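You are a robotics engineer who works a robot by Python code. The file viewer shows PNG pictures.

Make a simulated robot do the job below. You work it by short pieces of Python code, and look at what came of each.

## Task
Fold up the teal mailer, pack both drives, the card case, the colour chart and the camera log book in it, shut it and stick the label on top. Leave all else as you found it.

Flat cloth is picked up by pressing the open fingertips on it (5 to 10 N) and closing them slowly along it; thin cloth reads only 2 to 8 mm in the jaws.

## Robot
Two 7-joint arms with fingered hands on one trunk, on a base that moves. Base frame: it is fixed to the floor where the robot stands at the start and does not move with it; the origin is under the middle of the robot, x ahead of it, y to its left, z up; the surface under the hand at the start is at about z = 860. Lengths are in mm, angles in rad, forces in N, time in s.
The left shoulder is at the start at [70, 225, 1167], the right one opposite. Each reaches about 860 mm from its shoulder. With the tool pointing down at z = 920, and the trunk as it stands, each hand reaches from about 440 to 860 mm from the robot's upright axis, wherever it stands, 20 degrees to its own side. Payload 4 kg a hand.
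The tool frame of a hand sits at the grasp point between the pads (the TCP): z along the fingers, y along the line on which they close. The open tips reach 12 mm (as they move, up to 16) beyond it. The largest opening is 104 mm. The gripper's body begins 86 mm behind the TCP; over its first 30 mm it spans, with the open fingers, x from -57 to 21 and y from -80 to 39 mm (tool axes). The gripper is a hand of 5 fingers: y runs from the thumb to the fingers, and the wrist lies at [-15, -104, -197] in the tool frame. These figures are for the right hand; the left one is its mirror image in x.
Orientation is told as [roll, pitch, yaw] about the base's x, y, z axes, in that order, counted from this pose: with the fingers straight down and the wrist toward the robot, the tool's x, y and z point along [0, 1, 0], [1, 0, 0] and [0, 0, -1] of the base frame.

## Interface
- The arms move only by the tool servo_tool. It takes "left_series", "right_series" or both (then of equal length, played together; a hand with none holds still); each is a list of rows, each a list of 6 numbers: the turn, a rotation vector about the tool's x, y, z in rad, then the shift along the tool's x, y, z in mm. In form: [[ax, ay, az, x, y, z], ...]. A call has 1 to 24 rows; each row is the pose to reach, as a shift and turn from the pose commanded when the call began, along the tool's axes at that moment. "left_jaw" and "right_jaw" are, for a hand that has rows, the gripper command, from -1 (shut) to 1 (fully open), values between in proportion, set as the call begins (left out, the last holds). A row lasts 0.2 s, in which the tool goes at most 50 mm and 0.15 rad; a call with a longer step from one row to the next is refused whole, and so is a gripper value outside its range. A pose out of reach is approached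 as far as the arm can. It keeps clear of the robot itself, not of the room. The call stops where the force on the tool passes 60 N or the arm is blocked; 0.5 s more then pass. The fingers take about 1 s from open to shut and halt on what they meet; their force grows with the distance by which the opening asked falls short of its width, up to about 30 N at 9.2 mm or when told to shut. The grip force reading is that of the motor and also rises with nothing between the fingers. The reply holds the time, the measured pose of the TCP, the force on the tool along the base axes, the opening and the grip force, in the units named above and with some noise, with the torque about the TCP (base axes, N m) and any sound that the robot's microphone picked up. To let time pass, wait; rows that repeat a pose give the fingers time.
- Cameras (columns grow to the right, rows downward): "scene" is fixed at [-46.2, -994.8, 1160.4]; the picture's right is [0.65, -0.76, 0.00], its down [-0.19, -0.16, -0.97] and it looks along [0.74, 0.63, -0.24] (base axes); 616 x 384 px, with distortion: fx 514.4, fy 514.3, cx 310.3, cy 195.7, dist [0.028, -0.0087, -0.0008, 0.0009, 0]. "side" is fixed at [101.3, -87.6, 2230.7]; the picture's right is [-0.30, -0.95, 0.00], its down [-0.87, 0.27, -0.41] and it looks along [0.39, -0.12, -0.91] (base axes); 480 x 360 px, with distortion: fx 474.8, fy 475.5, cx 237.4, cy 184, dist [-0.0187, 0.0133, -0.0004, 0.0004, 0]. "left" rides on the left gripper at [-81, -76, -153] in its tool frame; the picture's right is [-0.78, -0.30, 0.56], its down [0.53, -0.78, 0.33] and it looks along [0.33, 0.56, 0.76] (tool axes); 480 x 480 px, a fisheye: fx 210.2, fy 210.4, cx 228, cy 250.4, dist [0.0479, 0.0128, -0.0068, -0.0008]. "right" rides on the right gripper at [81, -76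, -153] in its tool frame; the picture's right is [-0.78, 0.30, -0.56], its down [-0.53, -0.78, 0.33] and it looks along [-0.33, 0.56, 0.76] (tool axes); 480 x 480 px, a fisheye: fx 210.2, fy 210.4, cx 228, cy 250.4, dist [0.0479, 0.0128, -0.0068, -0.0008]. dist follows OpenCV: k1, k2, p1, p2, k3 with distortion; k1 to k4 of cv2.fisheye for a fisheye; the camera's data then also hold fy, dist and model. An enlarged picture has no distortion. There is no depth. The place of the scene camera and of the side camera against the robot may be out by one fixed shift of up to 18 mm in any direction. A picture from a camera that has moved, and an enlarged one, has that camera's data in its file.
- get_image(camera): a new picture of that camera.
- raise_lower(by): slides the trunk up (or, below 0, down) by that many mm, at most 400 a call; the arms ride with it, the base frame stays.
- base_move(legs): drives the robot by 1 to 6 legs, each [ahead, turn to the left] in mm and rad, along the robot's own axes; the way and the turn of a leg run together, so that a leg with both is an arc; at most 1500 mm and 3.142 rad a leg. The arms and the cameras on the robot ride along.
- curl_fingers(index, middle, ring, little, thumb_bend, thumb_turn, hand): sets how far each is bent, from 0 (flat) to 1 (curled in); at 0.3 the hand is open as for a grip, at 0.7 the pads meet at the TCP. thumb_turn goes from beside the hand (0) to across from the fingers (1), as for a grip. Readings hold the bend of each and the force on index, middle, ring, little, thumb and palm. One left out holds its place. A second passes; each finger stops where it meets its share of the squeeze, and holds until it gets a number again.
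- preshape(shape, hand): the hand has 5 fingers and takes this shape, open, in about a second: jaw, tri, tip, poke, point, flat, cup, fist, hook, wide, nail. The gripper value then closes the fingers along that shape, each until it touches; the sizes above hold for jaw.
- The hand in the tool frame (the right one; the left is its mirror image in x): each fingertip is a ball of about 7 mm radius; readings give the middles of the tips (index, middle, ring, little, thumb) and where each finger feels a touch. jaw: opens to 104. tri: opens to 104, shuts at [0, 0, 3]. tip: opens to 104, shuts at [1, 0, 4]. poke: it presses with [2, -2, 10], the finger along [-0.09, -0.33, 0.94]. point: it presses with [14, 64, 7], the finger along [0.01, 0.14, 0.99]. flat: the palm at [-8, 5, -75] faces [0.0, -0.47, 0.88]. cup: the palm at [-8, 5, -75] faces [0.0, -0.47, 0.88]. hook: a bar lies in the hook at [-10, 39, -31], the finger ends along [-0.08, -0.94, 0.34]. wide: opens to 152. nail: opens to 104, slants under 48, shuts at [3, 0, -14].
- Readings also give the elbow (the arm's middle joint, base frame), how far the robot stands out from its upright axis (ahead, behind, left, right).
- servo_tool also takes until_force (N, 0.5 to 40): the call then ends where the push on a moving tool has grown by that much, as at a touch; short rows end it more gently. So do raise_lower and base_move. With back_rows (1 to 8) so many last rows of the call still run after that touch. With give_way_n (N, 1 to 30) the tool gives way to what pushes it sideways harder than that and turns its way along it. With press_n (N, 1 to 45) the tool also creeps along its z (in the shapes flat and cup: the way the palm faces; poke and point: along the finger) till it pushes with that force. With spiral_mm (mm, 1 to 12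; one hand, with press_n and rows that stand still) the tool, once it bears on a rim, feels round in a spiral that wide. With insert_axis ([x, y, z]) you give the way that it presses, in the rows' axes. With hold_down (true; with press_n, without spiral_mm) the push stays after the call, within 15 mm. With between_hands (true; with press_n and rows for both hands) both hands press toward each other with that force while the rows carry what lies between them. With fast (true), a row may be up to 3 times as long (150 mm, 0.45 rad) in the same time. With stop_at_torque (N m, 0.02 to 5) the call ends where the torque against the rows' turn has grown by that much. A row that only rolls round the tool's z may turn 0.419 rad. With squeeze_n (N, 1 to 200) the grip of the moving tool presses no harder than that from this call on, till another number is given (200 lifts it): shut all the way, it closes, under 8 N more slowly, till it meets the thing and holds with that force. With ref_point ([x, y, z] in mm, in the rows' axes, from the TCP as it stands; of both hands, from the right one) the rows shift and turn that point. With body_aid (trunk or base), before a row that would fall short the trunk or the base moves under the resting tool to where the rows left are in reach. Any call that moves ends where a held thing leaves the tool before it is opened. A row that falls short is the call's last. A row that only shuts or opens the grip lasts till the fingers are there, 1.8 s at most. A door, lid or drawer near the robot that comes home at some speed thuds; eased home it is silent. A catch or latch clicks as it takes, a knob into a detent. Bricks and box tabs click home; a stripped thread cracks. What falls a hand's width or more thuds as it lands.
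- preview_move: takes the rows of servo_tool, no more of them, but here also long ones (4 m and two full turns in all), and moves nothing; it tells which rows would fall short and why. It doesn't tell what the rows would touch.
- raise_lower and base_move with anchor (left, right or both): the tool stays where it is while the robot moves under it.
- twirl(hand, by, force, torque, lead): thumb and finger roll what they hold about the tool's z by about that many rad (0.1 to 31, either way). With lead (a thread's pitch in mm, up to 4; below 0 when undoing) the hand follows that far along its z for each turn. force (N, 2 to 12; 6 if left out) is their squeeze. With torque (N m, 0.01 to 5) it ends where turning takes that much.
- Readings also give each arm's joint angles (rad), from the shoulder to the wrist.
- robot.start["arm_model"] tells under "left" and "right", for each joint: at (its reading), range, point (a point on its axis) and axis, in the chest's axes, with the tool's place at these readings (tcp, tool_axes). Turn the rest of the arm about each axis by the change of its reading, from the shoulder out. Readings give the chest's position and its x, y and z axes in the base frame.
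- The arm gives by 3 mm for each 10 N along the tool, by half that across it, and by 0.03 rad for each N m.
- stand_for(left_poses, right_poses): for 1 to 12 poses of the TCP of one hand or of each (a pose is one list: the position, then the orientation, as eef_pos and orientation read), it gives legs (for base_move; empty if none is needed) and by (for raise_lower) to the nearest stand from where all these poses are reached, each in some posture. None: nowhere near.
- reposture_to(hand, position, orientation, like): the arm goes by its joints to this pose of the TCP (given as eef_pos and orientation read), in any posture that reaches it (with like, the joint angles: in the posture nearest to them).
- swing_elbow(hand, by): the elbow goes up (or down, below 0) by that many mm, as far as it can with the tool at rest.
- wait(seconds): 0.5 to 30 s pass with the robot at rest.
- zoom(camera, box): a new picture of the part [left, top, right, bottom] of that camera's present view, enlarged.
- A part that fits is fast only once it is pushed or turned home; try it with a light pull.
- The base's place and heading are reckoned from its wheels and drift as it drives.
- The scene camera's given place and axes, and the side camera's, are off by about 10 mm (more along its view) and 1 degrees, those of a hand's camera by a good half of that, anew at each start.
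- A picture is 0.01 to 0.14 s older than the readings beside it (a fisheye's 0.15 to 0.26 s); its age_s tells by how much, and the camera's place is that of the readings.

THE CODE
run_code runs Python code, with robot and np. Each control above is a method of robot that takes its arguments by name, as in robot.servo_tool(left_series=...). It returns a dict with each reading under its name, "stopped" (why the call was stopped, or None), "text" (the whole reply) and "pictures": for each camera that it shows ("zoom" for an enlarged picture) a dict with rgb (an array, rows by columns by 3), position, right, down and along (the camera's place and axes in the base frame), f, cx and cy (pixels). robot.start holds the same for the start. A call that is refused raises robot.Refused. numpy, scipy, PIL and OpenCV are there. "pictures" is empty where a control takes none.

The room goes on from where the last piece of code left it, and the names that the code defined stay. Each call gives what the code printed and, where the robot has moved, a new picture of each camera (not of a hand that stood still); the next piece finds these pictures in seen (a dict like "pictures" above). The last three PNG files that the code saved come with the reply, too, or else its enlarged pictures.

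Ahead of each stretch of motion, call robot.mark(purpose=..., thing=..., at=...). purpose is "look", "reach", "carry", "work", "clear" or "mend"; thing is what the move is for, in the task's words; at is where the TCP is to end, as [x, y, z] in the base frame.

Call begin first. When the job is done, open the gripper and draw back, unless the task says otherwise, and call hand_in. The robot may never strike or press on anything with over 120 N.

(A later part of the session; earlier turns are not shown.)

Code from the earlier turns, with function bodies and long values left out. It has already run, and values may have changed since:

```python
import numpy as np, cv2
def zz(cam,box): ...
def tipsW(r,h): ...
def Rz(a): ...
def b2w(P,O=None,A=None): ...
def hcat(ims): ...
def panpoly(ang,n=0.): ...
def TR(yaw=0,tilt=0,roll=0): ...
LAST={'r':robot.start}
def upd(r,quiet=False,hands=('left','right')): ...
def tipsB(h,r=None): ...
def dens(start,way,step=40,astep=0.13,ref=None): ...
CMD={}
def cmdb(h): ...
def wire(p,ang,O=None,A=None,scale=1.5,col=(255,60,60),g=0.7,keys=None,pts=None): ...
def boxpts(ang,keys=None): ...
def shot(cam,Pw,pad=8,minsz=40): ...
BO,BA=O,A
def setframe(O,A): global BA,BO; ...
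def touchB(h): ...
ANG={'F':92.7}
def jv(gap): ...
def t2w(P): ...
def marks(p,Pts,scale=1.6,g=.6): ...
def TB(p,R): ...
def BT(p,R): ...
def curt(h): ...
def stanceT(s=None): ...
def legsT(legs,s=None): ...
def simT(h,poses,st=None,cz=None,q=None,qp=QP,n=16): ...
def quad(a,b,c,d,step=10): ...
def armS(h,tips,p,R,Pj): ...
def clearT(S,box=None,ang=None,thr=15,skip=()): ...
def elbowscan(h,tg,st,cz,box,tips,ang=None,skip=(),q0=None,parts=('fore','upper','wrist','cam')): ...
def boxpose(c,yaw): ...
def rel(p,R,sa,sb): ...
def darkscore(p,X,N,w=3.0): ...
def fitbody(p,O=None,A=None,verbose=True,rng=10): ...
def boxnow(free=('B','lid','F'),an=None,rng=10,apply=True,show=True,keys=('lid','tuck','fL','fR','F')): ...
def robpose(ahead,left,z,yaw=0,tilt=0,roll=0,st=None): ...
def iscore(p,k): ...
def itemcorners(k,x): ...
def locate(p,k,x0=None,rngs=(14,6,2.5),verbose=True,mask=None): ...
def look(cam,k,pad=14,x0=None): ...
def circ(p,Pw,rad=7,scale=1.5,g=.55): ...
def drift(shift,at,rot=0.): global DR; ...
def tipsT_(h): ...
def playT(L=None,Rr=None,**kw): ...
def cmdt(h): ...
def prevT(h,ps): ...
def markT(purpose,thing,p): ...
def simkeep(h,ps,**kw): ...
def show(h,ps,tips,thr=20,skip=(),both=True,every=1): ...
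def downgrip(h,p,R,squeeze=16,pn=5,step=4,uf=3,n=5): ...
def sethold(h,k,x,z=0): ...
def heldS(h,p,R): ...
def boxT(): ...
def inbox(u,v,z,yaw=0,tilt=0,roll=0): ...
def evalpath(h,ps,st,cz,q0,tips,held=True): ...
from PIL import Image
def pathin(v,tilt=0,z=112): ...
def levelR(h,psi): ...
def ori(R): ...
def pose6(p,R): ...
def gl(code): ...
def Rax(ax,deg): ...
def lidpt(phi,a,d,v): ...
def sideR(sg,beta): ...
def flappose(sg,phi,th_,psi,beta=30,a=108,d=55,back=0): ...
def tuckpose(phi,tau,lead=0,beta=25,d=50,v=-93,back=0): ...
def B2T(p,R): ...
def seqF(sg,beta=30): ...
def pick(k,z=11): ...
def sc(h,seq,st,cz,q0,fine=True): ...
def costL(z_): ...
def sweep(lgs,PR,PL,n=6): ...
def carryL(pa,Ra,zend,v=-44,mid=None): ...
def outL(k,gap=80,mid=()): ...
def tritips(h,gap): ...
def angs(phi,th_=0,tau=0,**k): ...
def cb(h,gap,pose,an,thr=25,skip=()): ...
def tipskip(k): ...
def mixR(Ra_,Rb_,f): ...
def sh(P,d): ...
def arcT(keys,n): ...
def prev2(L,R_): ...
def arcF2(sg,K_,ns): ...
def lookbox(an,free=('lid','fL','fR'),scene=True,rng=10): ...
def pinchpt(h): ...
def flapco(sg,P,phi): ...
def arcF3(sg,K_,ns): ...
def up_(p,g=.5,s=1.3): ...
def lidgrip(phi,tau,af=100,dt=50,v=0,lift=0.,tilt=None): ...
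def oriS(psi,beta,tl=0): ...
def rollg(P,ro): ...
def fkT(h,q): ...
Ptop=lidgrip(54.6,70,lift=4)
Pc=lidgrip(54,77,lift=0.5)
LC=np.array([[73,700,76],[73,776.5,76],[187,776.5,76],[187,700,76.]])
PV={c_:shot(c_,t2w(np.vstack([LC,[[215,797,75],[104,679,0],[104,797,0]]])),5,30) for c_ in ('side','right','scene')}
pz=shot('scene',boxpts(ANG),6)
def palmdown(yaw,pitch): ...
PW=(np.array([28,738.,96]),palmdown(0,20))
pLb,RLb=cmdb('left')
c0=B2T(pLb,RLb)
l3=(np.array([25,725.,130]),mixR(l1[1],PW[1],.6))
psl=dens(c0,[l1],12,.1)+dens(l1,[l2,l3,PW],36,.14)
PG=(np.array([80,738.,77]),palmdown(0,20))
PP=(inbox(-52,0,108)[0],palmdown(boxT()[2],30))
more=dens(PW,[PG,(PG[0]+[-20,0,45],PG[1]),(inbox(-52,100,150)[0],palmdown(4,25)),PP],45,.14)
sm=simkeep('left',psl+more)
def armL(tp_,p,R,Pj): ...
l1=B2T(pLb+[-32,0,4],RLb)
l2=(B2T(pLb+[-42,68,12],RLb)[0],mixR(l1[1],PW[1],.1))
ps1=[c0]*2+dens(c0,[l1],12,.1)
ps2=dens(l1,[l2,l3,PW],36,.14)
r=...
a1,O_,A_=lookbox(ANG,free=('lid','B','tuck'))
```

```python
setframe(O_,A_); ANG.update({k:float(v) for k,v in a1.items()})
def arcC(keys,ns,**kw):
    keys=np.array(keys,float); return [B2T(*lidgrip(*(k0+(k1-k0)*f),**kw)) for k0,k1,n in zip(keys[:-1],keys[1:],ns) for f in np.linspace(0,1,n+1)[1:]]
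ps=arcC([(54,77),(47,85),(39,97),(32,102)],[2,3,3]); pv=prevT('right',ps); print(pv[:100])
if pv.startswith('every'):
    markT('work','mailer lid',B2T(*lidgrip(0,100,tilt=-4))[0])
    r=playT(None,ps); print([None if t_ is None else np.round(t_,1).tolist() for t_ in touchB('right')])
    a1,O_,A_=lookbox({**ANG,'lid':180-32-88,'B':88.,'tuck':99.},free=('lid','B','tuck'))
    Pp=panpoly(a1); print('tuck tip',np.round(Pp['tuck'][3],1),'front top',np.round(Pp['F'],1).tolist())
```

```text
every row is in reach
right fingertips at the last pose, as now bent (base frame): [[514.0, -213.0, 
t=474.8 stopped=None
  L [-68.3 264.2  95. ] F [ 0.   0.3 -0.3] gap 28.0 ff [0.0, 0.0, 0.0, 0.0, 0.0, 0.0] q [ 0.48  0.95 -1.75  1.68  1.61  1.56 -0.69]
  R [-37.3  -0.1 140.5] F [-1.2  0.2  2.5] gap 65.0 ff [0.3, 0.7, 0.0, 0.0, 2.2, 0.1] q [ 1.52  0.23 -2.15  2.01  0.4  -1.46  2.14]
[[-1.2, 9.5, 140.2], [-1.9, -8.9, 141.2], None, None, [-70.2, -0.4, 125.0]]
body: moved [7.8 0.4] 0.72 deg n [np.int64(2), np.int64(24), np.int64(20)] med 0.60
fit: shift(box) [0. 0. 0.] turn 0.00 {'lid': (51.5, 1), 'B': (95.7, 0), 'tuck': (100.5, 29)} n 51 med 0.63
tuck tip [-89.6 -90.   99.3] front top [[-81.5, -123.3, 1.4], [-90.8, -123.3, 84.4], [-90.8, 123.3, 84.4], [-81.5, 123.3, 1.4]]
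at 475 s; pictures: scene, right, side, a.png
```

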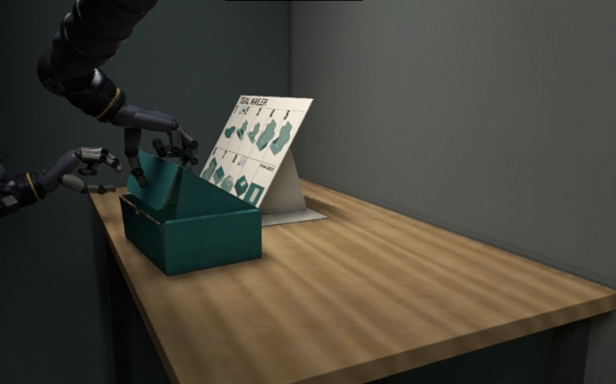

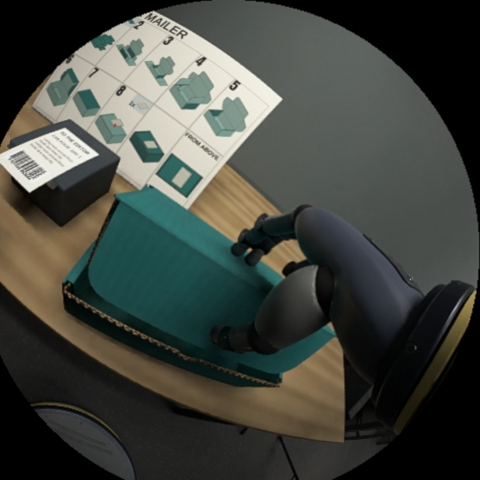

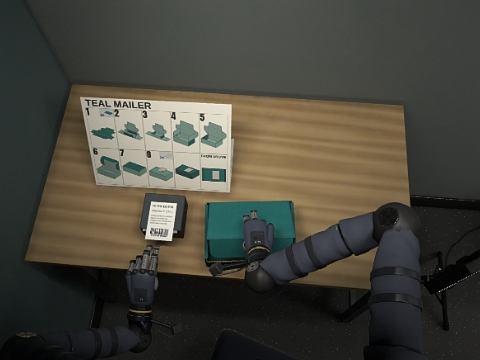

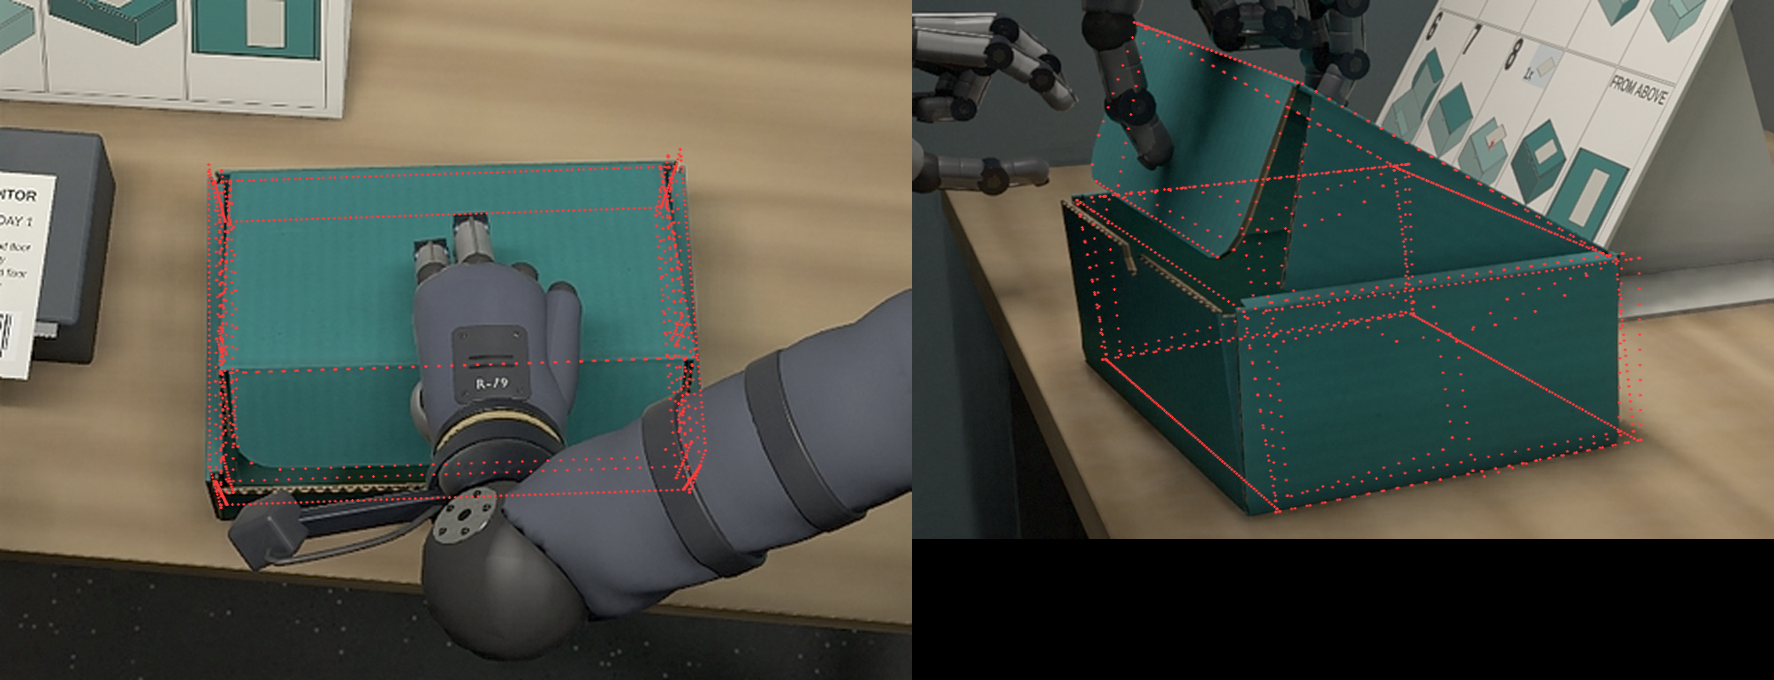

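```python
r=playT(None,arcC([(32,102),(23,101)],[3])); print([None if t_ is None else np.round(t_,1).tolist() for t_ in touchB('right')],tipsB('right').round(1)[[0,1,4]].tolist())
an={**ANG,'lid':180-23-89,'B':89.,'tuck':99.}; pz=shot('scene',boxpts(an),6); pr=shot('right',b2w([[-90,125,85],[-90,-125,85],[-60,115,150],[-60,-60,150]]),8,100)
Image.fromarray(hcat([wire(pz,an,BO,BA,1.5),up_(pr,.55,1.5)])).save('a.png')
```

```text
t=475.8 stopped=None
  L [-68.1 264.3  95.1] F [-0.8 -0.2  0.6] gap 28.0 ff [0.1, 0.0, 0.0, 0.0, 0.0, 0.0] q [ 0.48  0.96 -1.75  1.71  1.61  1.56 -0.7 ]
  R [-46.4  -0.1 121.8] F [-2.6  0.   3.4] gap 65.8 ff [0.5, 0.9, 0.0, 0.1, 2.2, 0.0] q [ 1.39  0.21 -2.17  2.02  0.16 -1.62  2.17]
[[-11.1, 8.2, 127.5], [-10.7, -8.2, 127.9], None, None, [-77.6, 0.3, 101.8]] [[-7.7, 9.1, 133.4], [-8.5, -8.8, 133.4], [-84.3, 0.1, 102.9]]
at 476 s; pictures: scene, right, side, a.png
```

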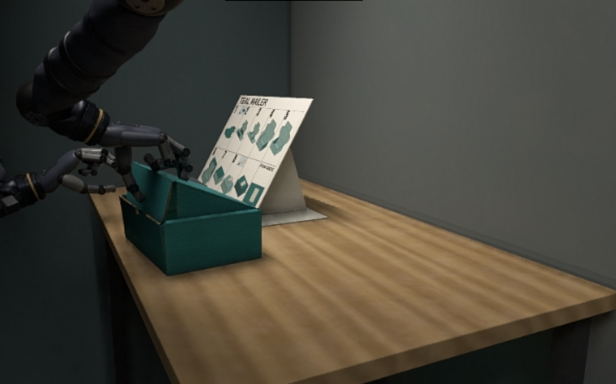

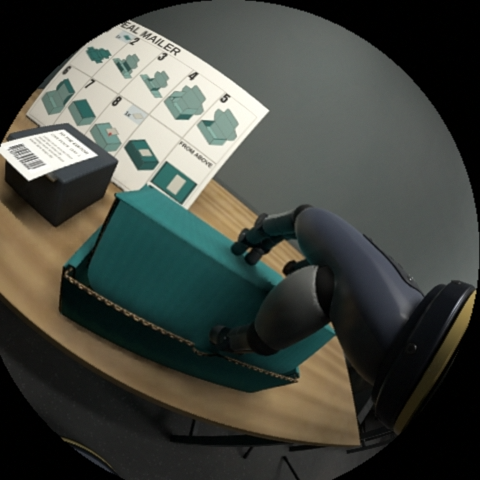

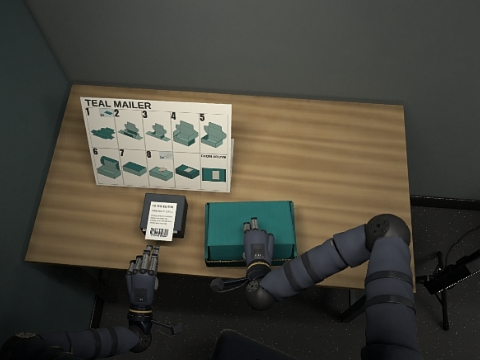

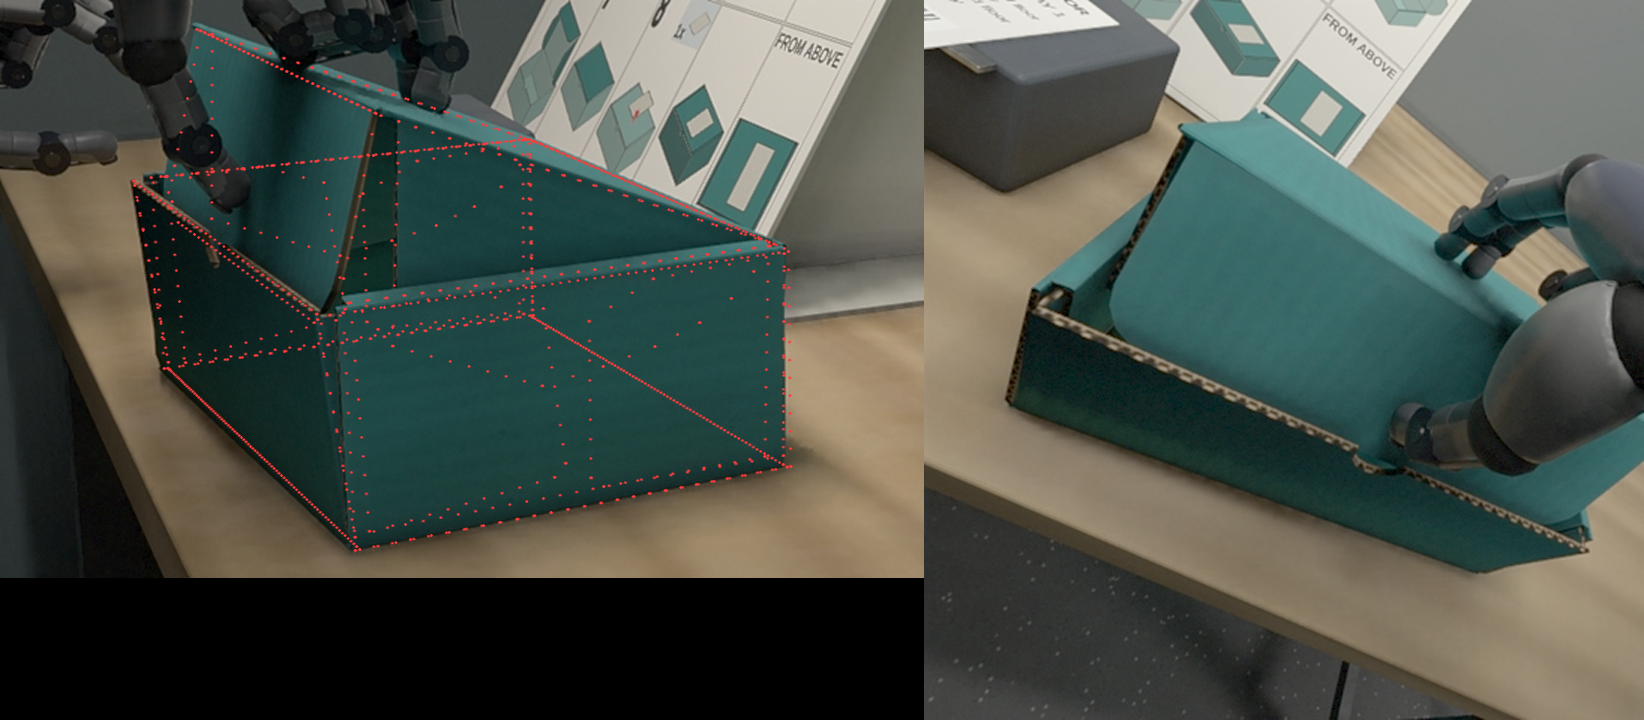

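```python
ks=[(22.5,16),(21,9),(18,2),(13,-3),(8,-6),(4,-6)]
ps=[B2T(*lidgrip(p_,101,tilt=t_)) for p_,t_ in ks]; pv=prevT('right',ps); print(pv[:60])
r=playT(None,ps); print([None if t_ is None else np.round(t_,1).tolist() for t_ in touchB('right')])
if not r['stopped']:
    r=playT(None,[B2T(*lidgrip(p_,101,tilt=-6)) for p_ in np.arange(2.5,-7,-1.5)],until_force=7); CMD.pop('right',None); print([None if t_ is None else np.round(t_,1).tolist() for t_ in touchB('right')])
an={**ANG,'lid':91.,'B':89.,'tuck':90.}; pz=shot('scene',boxpts(an),6); pt=shot('side',boxpts(an),20)
Image.fromarray(hcat([up_(pz,.55,1.5),up_(pt,.6,1.7)])).save('a.png')
```

```text
every row is in reach
right fingertips at the last pose, as 
t=477.4 stopped=None
  L [-68.2 264.2  94.8] F [ 0.3 -0.6 -0.5] gap 28.0 ff [0.1, 0.0, 0.2, 0.0, 0.0, 0.0] q [ 0.48  0.96 -1.75  1.69  1.61  1.56 -0.7 ]
  R [-56.5  -0.1 110. ] F [-0.1  1.8  4.1] gap 67.5 ff [0.0, 3.1, 0.0, 0.0, 0.0, 0.0] q [ 1.45  0.3  -2.    1.9   0.72 -1.28  1.85]
[None, [-17.3, -11.8, 94.2], None, None, None]
t=479.5 stopped=stopped in row 7 (right hand): the force on the tool changed by as much as was asked; the commanded pose now lies on the row's line, as far along as the tool got
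  L [-68.  264.3  94.8] F [-0.4  0.3 -0.2] gap 28.0 ff [0.0, 0.0, 0.1, 0.1, 0.1, 0.0] q [ 0.48  0.96 -1.75  1.69  1.61  1.56 -0.7 ]
  R [-56.7  -0.8  99.2] F [-0.2 -0.1  3.6] gap 67.4 ff [0.0, 3.1, 0.0, 0.0, 0.0, 0.0] q [ 1.42  0.29 -2.    1.88  0.7  -1.28  1.85]
[None, [-17.3, -13.1, 83.9], None, None, None]
at 480 s; pictures: scene, right, side, a.png
```

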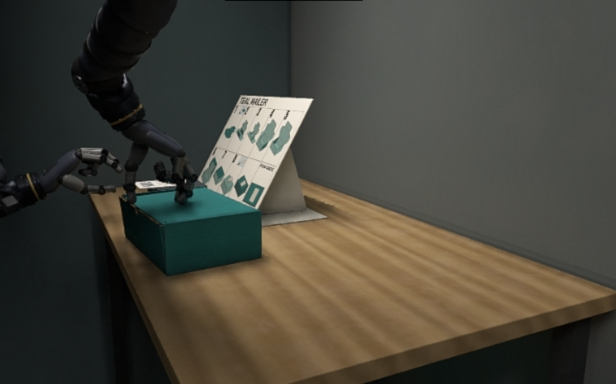

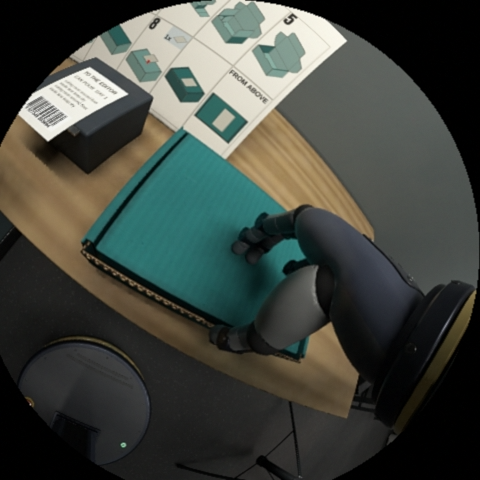

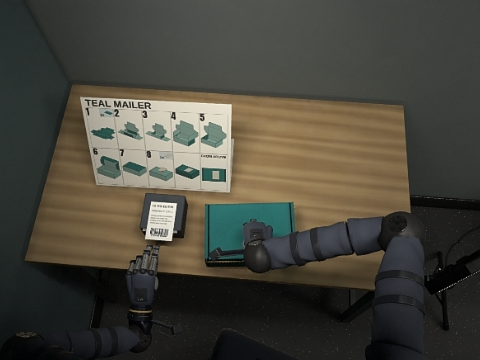

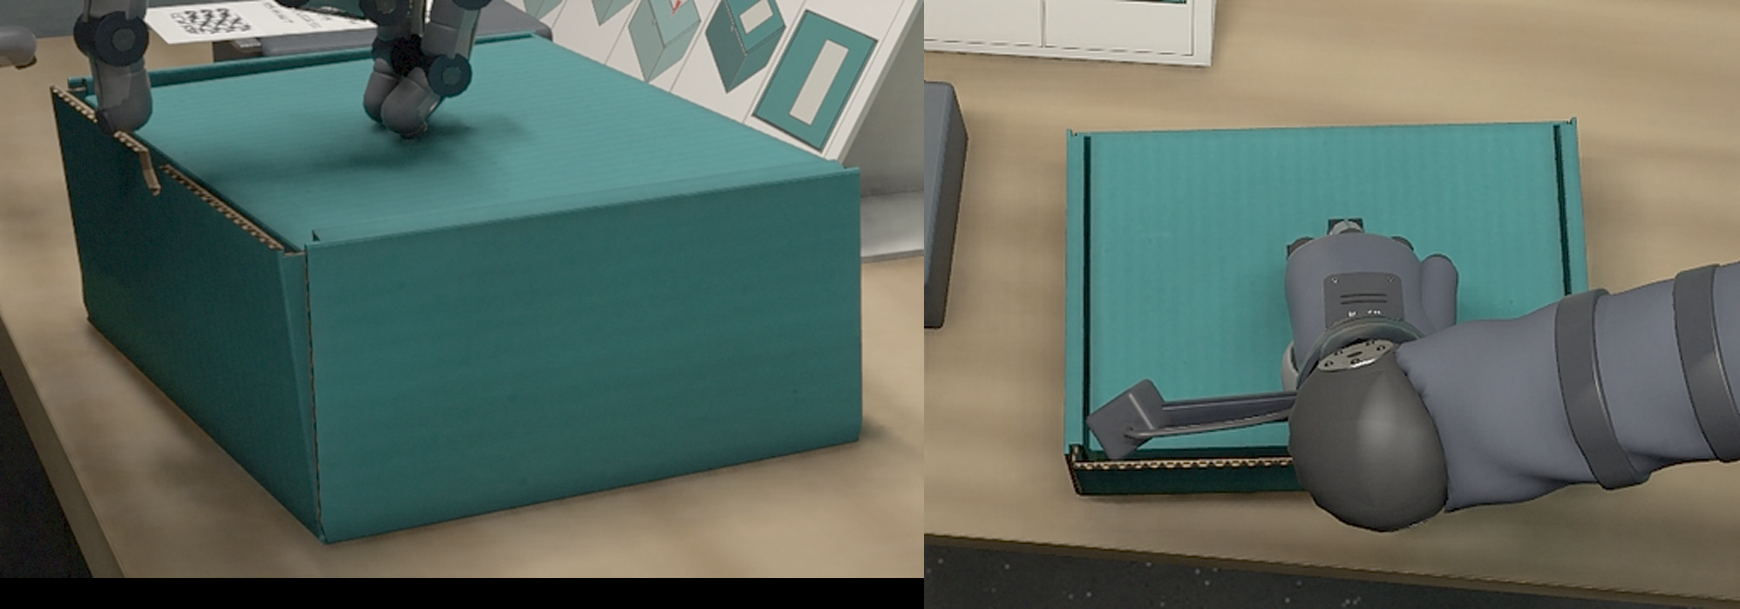

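```python
Tb=tipsB('right'); print(Tb.round(1)[[0,1,4]].tolist(),r['right_bend'])
Fm=(Tb[0]+Tb[1])/2; zf=min(Tb[0][2],Tb[1][2])
def fpose(Pf,yaw,tilt,gap): R=TR(yaw,tilt); return np.array(Pf,float)-R@[0,gap/2+7,3.9],R
kk=[(0,-6,72,1.5),(4,-4,80,5),(8,0,84,8),(11,6,84,8),(13,11.5,84,8)]
pb_=[fpose([Fm[0]+du,Fm[1],zf-2],yw,tl,g) for yw,tl,g,du in kk]
for P in pb_: print((P[0]+P[1]@[0,-49.5,3.1]).round(1),cb('right',84,P,{**ANG,'lid':92.5,'B':89.,'tuck':90.,'fL':89,'fR':89},thr=8)[:4])
print(prevT('right',[B2T(*x) for x in pb_])[:80])
```

```text
[[-15.6, 8.5, 91.2], [-17.0, -9.7, 91.2], [-99.0, -0.5, 100.3]] [0.44, 0.44, 0.95, 0.96, 0.45, 0.99]
[-106.7   -0.6   99.6] [(-2, 'middle_tip', 'lid'), (-2, 'index_tip', 'lid')]
[-107.3   -7.4   96.7] [(-2, 'middle_tip', 'lid'), (-2, 'index_tip', 'lid')]
[-105.8  -14.4   90. ] [(-2, 'middle_tip', 'lid'), (-2, 'index_tip', 'lid'), (8, 'thumb_tip', 'F')]
[-104.5  -19.4   79.7] [(-2, 'middle_tip', 'lid'), (-2, 'index_tip', 'lid'), (6, 'thumb_tip', 'F'), (7, 'thumb', 'F')]
[-102.5  -22.4   70.3] [(-2, 'middle_tip', 'lid'), (-2, 'index_tip', 'lid'), (4, 'thumb', 'F'), (5, 'thumb_tip', 'F')]
every row is in reach
right fingertips at the last pose, as now bent (base frame
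at 480 s; pictures: scene, side
```

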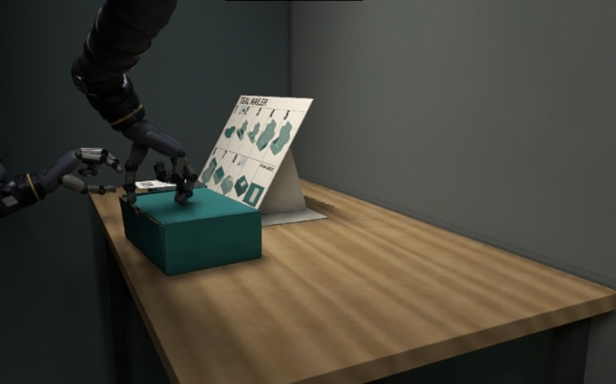

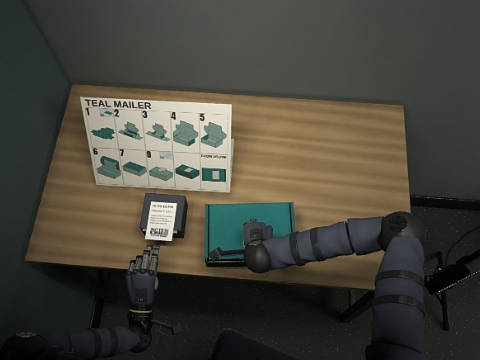

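```python
markT('work','mailer front wall',B2T(*pb_[-1])[0])
r=robot.curl_fingers(hand='right',thumb_bend=0.34); upd(r,quiet=True); print(r['stopped'],r['right_fingertips'][4],r['right_finger forces'])
Tt=np.array(r['right_fingertips']); ft=(Tt[0]+Tt[1])/2
def fp2(yaw,tilt,dz=-2.5): R=TR(yaw,tilt); return Fm+[0,0,dz]-R@ft,R
pb_=[fp2(4,-2),fp2(9,4),fp2(13,11.5)]; print([(P[0]+P[1]@Tt[4]).round(1).tolist() for P in pb_])
r=playT(None,[B2T(*x) for x in pb_]); print(tipsB('right').round(1)[[0,1,4]].tolist())
if r['right_finger forces'][4]<0.5 and tipsB('right')[4][2]<78:
    r=robot.curl_fingers(hand='right',thumb_bend=0.52); upd(r); print(tipsB('right').round(1)[[0,1,4]].tolist(),[None if t_ is None else np.round(t_,1).tolist() for t_ in touchB('right')],r['right_bend'])
pz=shot('scene',boxpts(an),6); pr=shot('right',b2w([[-90,125,85],[-90,-60,60],[-60,115,85],[-90,125,0]]),8,100)
Image.fromarray(hcat([up_(pz,.55,1.5),up_(pr,.55,1.4)])).save('a.png')
```

```text
None [-2.5, -54.1, 2.7] [0.0, 3.5, 0.1, 0.1, 0.0, 0.1]
[[-110.9, -9.5, 93.2], [-109.7, -17.7, 83.3], [-106.8, -23.8, 70.9]]
t=481.6 stopped=None
  L [-68.2 264.1  95.1] F [-0.7 -0.2  0.4] gap 28.0 ff [0.0, 0.1, 0.0, 0.0, 0.0, 0.0] q [ 0.48  0.96 -1.75  1.69  1.61  1.56 -0.7 ]
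  R [-58.1 -10.2  87.8] F [-1.9 -0.2  3.3] gap 81.0 ff [0.0, 3.0, 0.0, 0.1, 0.0, 0.0] q [ 1.37  0.36 -2.16  2.01  0.16 -1.27  1.96]
[[-19.5, 7.0, 92.6], [-16.9, -9.7, 92.1], [-108.7, -24.2, 74.0]]
t=482.9 stopped=None
  L [-68.1 264.3  95. ] F [-0.2 -0.1 -0. ] gap 28.0 ff [0.0, 0.1, 0.0, 0.0, 0.0, 0.0] q [ 0.48  0.96 -1.75  1.69  1.61  1.56 -0.7 ]
  R [-57.7  -8.5  85.3] F [-1.6 -0.4  2.6] gap 53.6 ff [0.0, 2.5, 0.0, 0.1, 3.0, 0.0] q [ 1.37  0.37 -2.16  2.01  0.16 -1.27  1.96]
[[-19.0, 8.8, 90.0], [-12.7, -5.9, 90.7], [-83.4, -11.4, 77.8]] [None, [-9.5, -9.7, 81.8], None, None, [-77.4, -10.5, 78.0]] [0.44, 0.41, 0.95, 0.96, 0.54, 0.99]
at 483 s; pictures: scene, right, side, a.png
```

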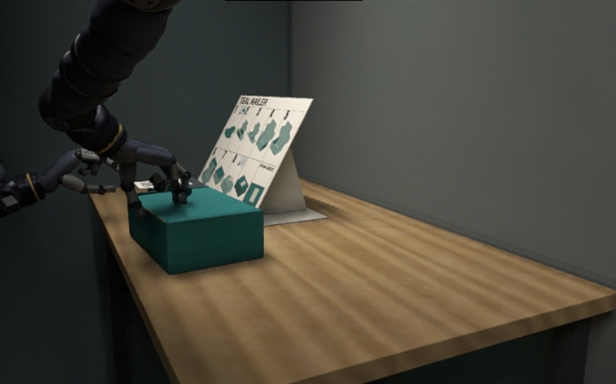

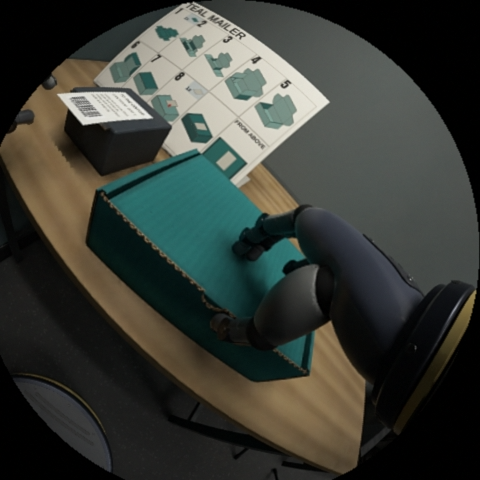

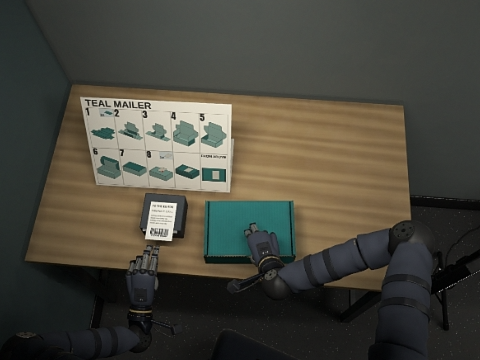

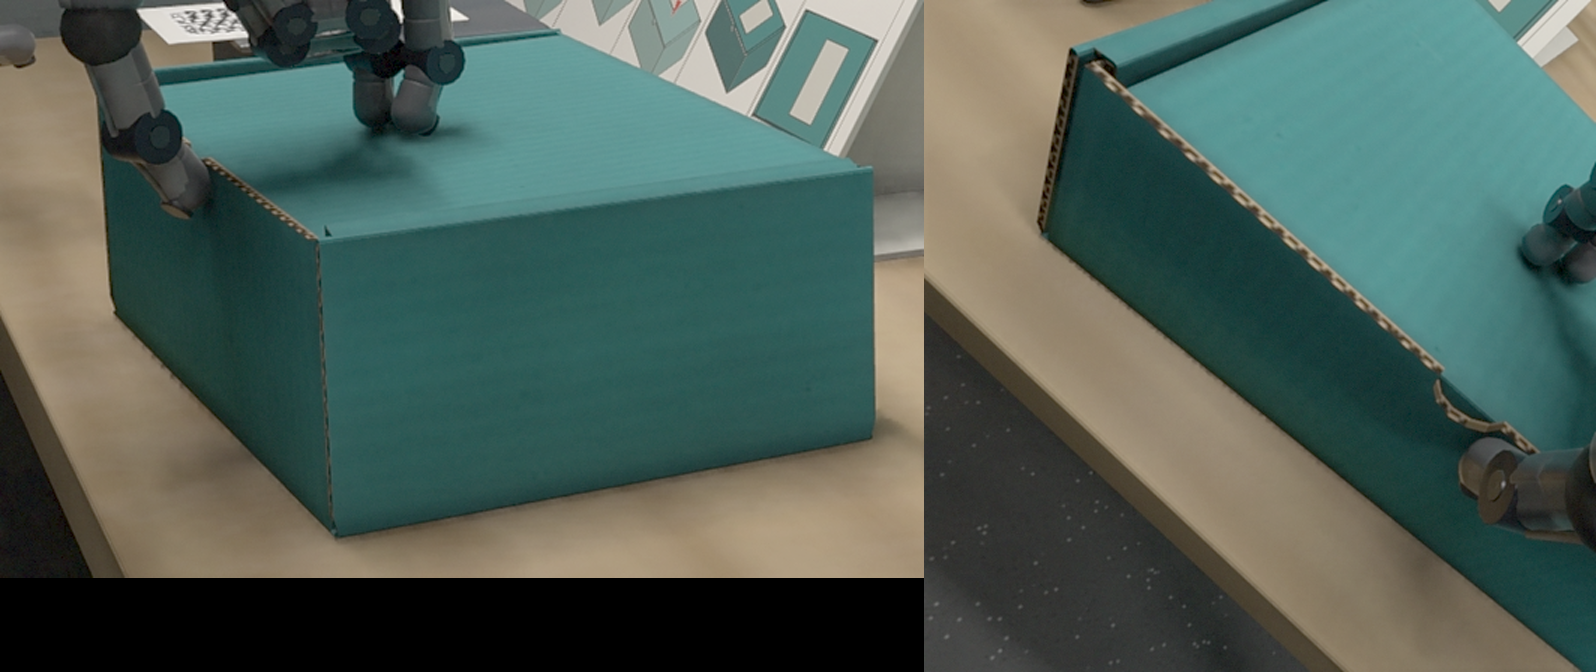

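```python
CMD.pop('right',None); pb,Rb=cmdb('right'); PWR=(np.array([10,-115,165.]),TR(35,5))
ps=[B2T(pb+[-3,0,2],Rb),B2T(pb+[-7,0,8],Rb),B2T(pb+[-8,-3,26],Rb)]; ps+=dens(ps[-1],[B2T(*PWR)],35,.12); print(prevT('right',ps)[:60])
markT('clear','mailer lid',B2T(*PWR)[0])
r=playT(None,ps)
if r['stopped']: CMD.pop('right',None)
an={**ANG,'lid':92.,'B':89.,'tuck':90.,'F':89.,'fL':89.,'fR':89.}; pz=shot('scene',boxpts(an),6); pt=shot('side',boxpts(an),20)
Image.fromarray(hcat([up_(pz,.55,1.5),up_(pt,.6,1.7)])).save('a.png')
```

```text
every row is in reach
right fingertips at the last pose, as 
t=483.9 stopped=stopped in row 3 (right hand): the held thing left the tool; the commanded pose is now the measured one
  L [-67.4 264.5  94.8] F [-0.7 -0.6  0.2] gap 28.0 ff [0.1, 0.0, 0.1, 0.0, 0.0, 0.1] q [ 0.48  0.96 -1.75  1.69  1.61  1.56 -0.7 ]
  R [-61.8  -9.   89.3] F [ 0.5  0.4 -0.3] gap 60.4 ff [0.0, 0.1, 0.0, 0.1, 0.1, 0.0] q [ 1.37  0.37 -2.15  2.03  0.17 -1.28  1.95]
at 484 s; pictures: scene, right, side, a.png
```

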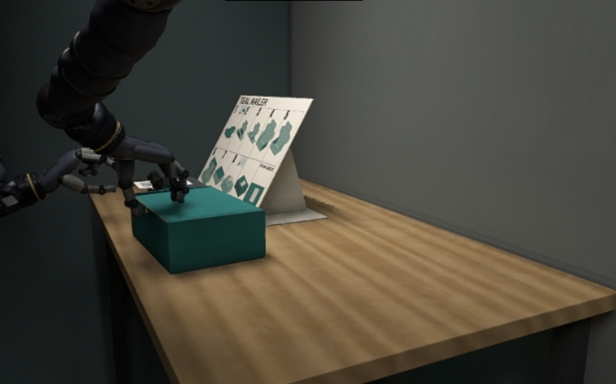

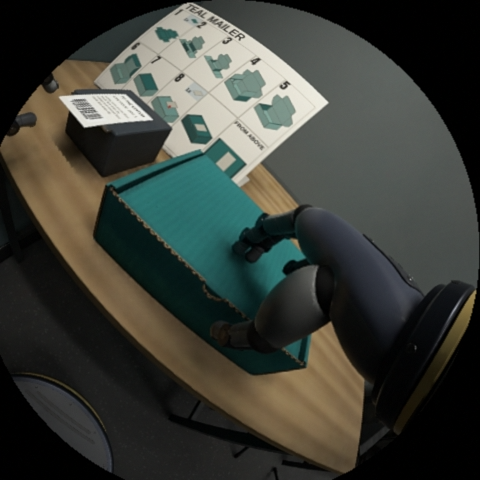

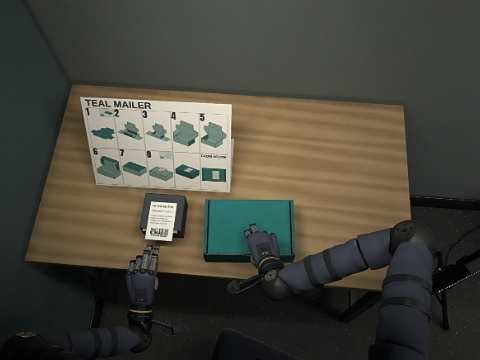

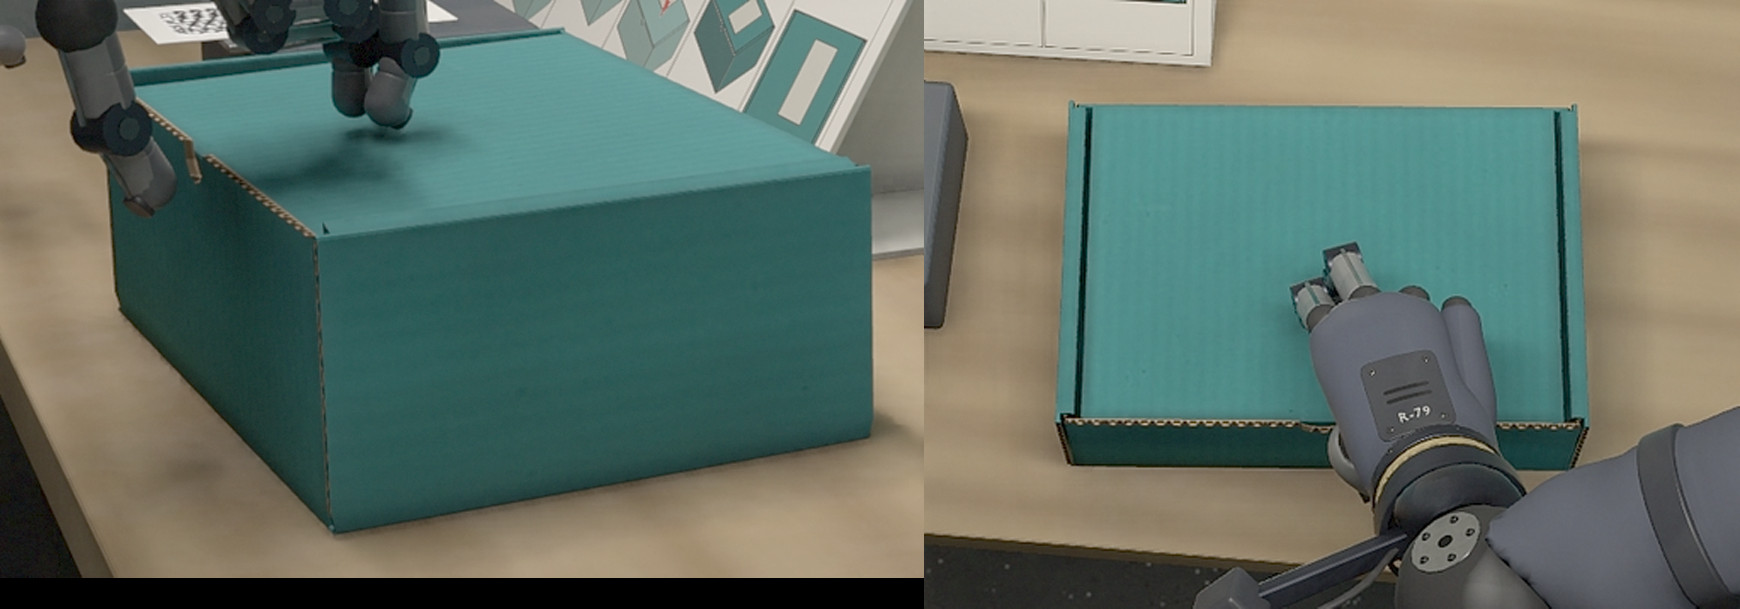

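```python
ANG.update(an); pt=shot('side',boxpts(an),20); O_,A_=fitbody(pt,rng=14); setframe(O_,A_); O_,A_=fitbody(pt,rng=5); setframe(O_,A_); print(boxT())
pc1=zz('side',[160,145,240,195]); pl=shot('left',t2w(np.vstack([LC[:2],[[110,700,76],[110,776,76]]])),14,80); pz=shot('scene',t2w(np.vstack([LC[:2],[[130,700,76],[130,776,60]],[[20,738,110]]])),6,30)
Tw=tipsW(LAST['r'],'left')[[0,1,4]]
Image.fromarray(hcat([wire(pt,ANG,BO,BA,1.5),up_(pc1,.7,1.7)])).save('a.png')
Image.fromarray(hcat([marks(pl,np.vstack([t2w(LC),Tw]),1.5,.5),marks(pz,np.vstack([t2w(LC),Tw]),1.6,.6)])).save('b.png'); print(tipsT_('left').round(1)[[0,1,4]].tolist())
```

```text
body: moved [11.5  2.3] -1.87 deg n [np.int64(23), np.int64(24), np.int64(24)] med 0.61
body: moved [-0.  0.] 0.00 deg n [np.int64(23), np.int64(24), np.int64(24)] med 0.60
(np.float64(132.98058726759223), np.float64(485.64890014704633), np.float64(3.998217188585718))
[[39.2, 729.4, 113.3], [38.2, 746.8, 112.0], [23.0, 737.7, 73.1]]
at 484 s; pictures: a.png, b.png
```

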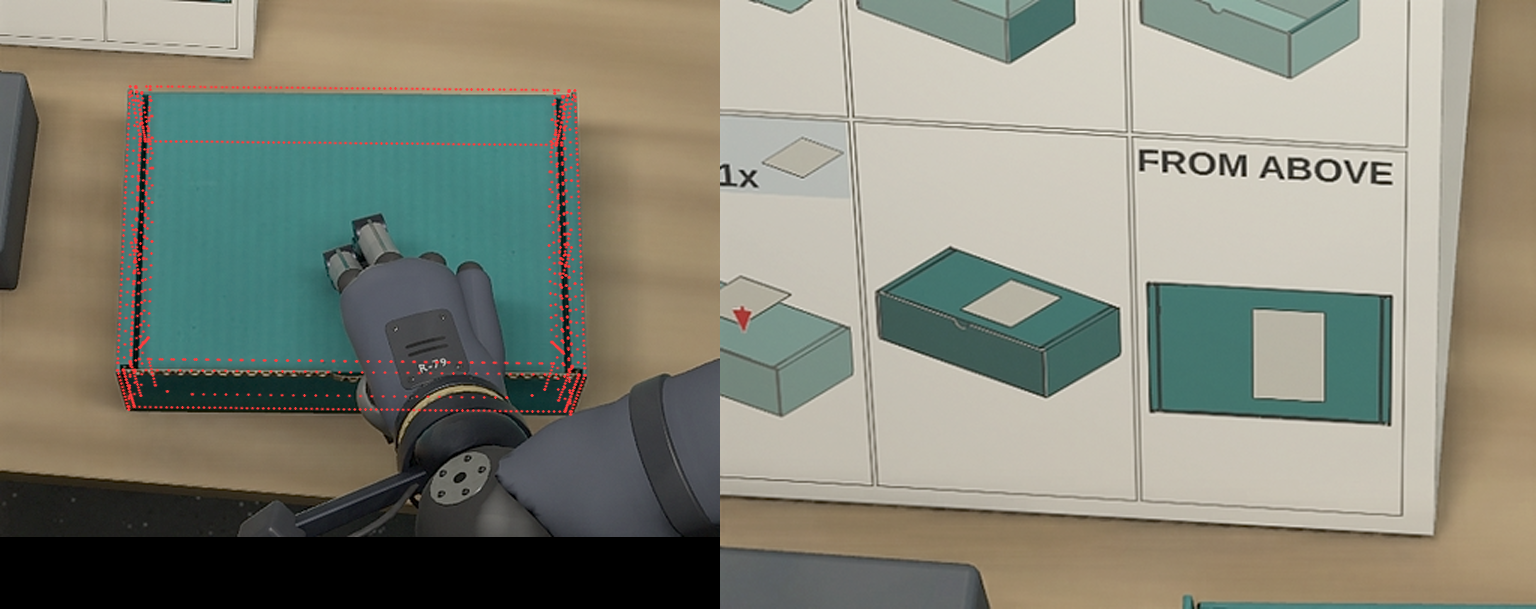

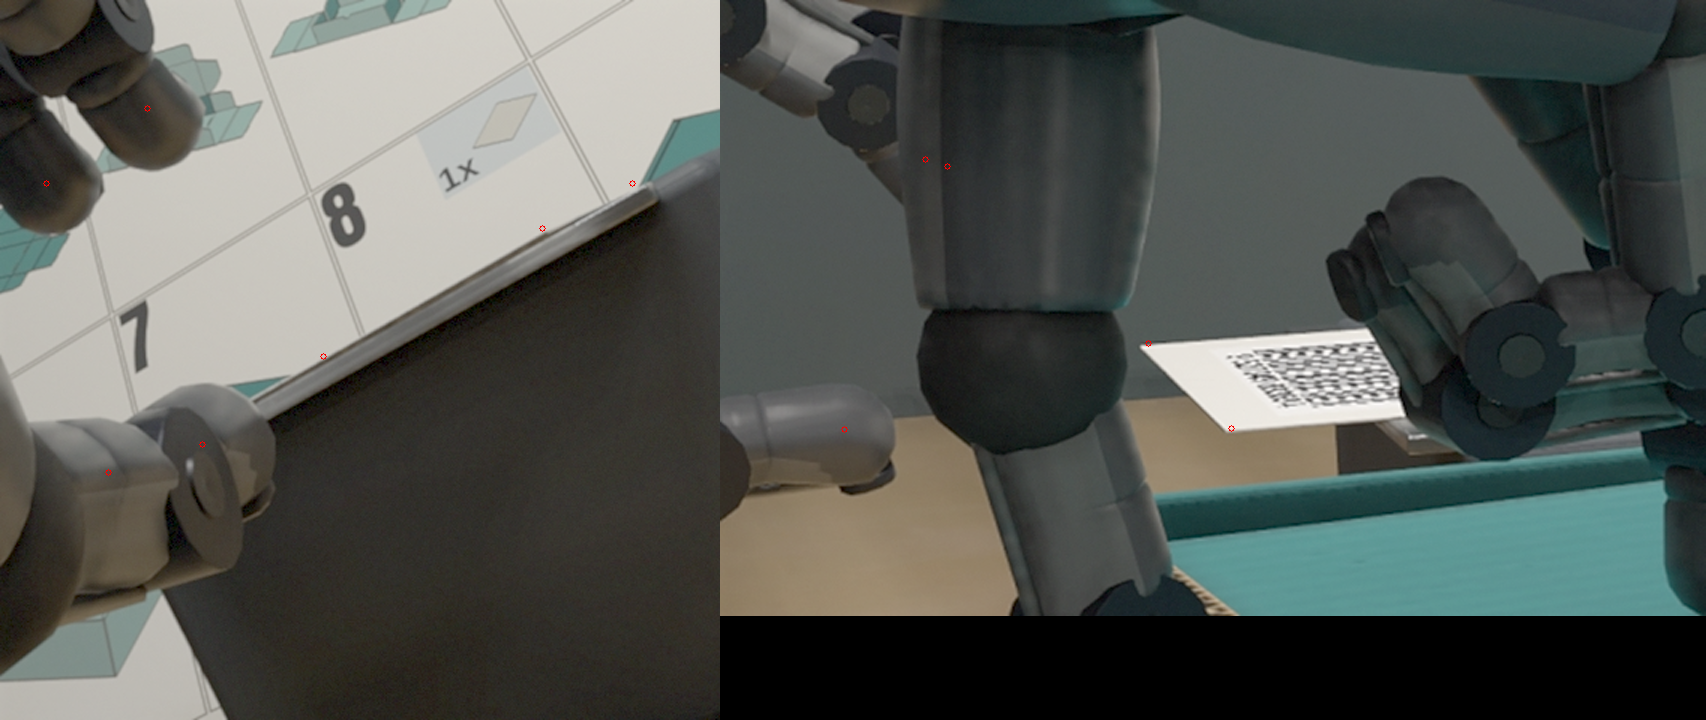

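```python
CMD.clear(); pb,Rb=cmdb('right'); PWR=(np.array([10,-135,165.]),TR(35,5))
psr=[B2T(pb+[-2,0,12],Rb),B2T(pb+[-2,-4,36],Rb)]; psr+=dens(psr[-1],[B2T(*PWR)],35,.12)
def pinchat(P,yaw,pitch): R=palmdown(yaw,pitch); return np.array(P,float)-R@[0,-0.3,3.5],R
PG=pinchat([84,738.2,75.3],0,12); pre=pinchat([52,738.2,77],0,12)
psl=dens(cmdt('left'),[pre],12,.06)+dens(pre,[PG],9,.1); n_=max(len(psl),len(psr)); psl=psl+[psl[-1]]*(n_-len(psl)); psr=psr+[psr[-1]]*(n_-len(psr))
sm=simkeep('left',psl); S_=armS('left',tritips('right',28),*PG,sm[-1][2]); print({n:round(min([np.hypot(min(x_[0],0),max(x_[2],0))-x_[3] for x_ in s_])) for n,s_ in S_.items()},clearT(S_,thr=25,skip=('base',))[:5])
pv=prev2(psl,psr); print(n_,pv[:60])
if pv.startswith('every'):
    markT('reach','label',PG[0]); r=playT(psl,psr); print(tipsT_('left').round(1)[[0,1,4]].tolist())
    Tw=tipsW(LAST['r'],'left')[[0,1,4]]; pl=shot('left',t2w(np.vstack([LC[:2],[[110,700,76],[110,776,76]]])),14,80); pz=shot('scene',t2w(np.vstack([LC[:2],[[130,700,76],[130,776,60]],[[40,738,110]]])),6,30)
    Image.fromarray(hcat([marks(pl,np.vstack([t2w(LC),Tw]),1.5,.5),marks(pz,np.vstack([t2w(LC),Tw]),1.6,.6)])).save('b.png')
```

```text
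{'index': 96, 'index_tip': 89, 'middle': 95, 'middle_tip': 89, 'ring': 85, 'ring_tip': 76, 'little': 84, 'little_tip': 76, 'thumb': 37, 'thumb_tip': 47, 'palm': 55, 'wrist': 50, 'cam': 81, 'fore': 97, 'upper': 303} [(13, 'index_tip', 'disp'), (13, 'middle_tip', 'disp'), (15, 'thumb', 'disp'), (15, 'thumb_tip', 'disp'), (19, 'middle', 'disp')]
7 every row is in reach
left fingertips at the last pose, as n
t=485.8 stopped=None
  L [-35.4 255.4  75.6] F [0.4 0.5 0.1] gap 28.0 ff [0.0, 0.1, 0.0, 0.1, 0.0, 0.0] q [ 0.51  0.79 -1.71  1.38  1.58  1.6  -0.56]
  R [  11.3 -135.9  169.1] F [-0.3  0.3  0.1] gap 58.1 ff [0.0, 0.1, 0.0, 0.1, 0.1, 0.0] q [ 1.77  0.78 -2.25  1.94  0.69 -0.49  1.16]
[[88.6, 729.1, 95.5], [87.8, 746.4, 94.0], [78.1, 737.1, 53.5]]
at 486 s; pictures: scene, right, left, side, b.png
```

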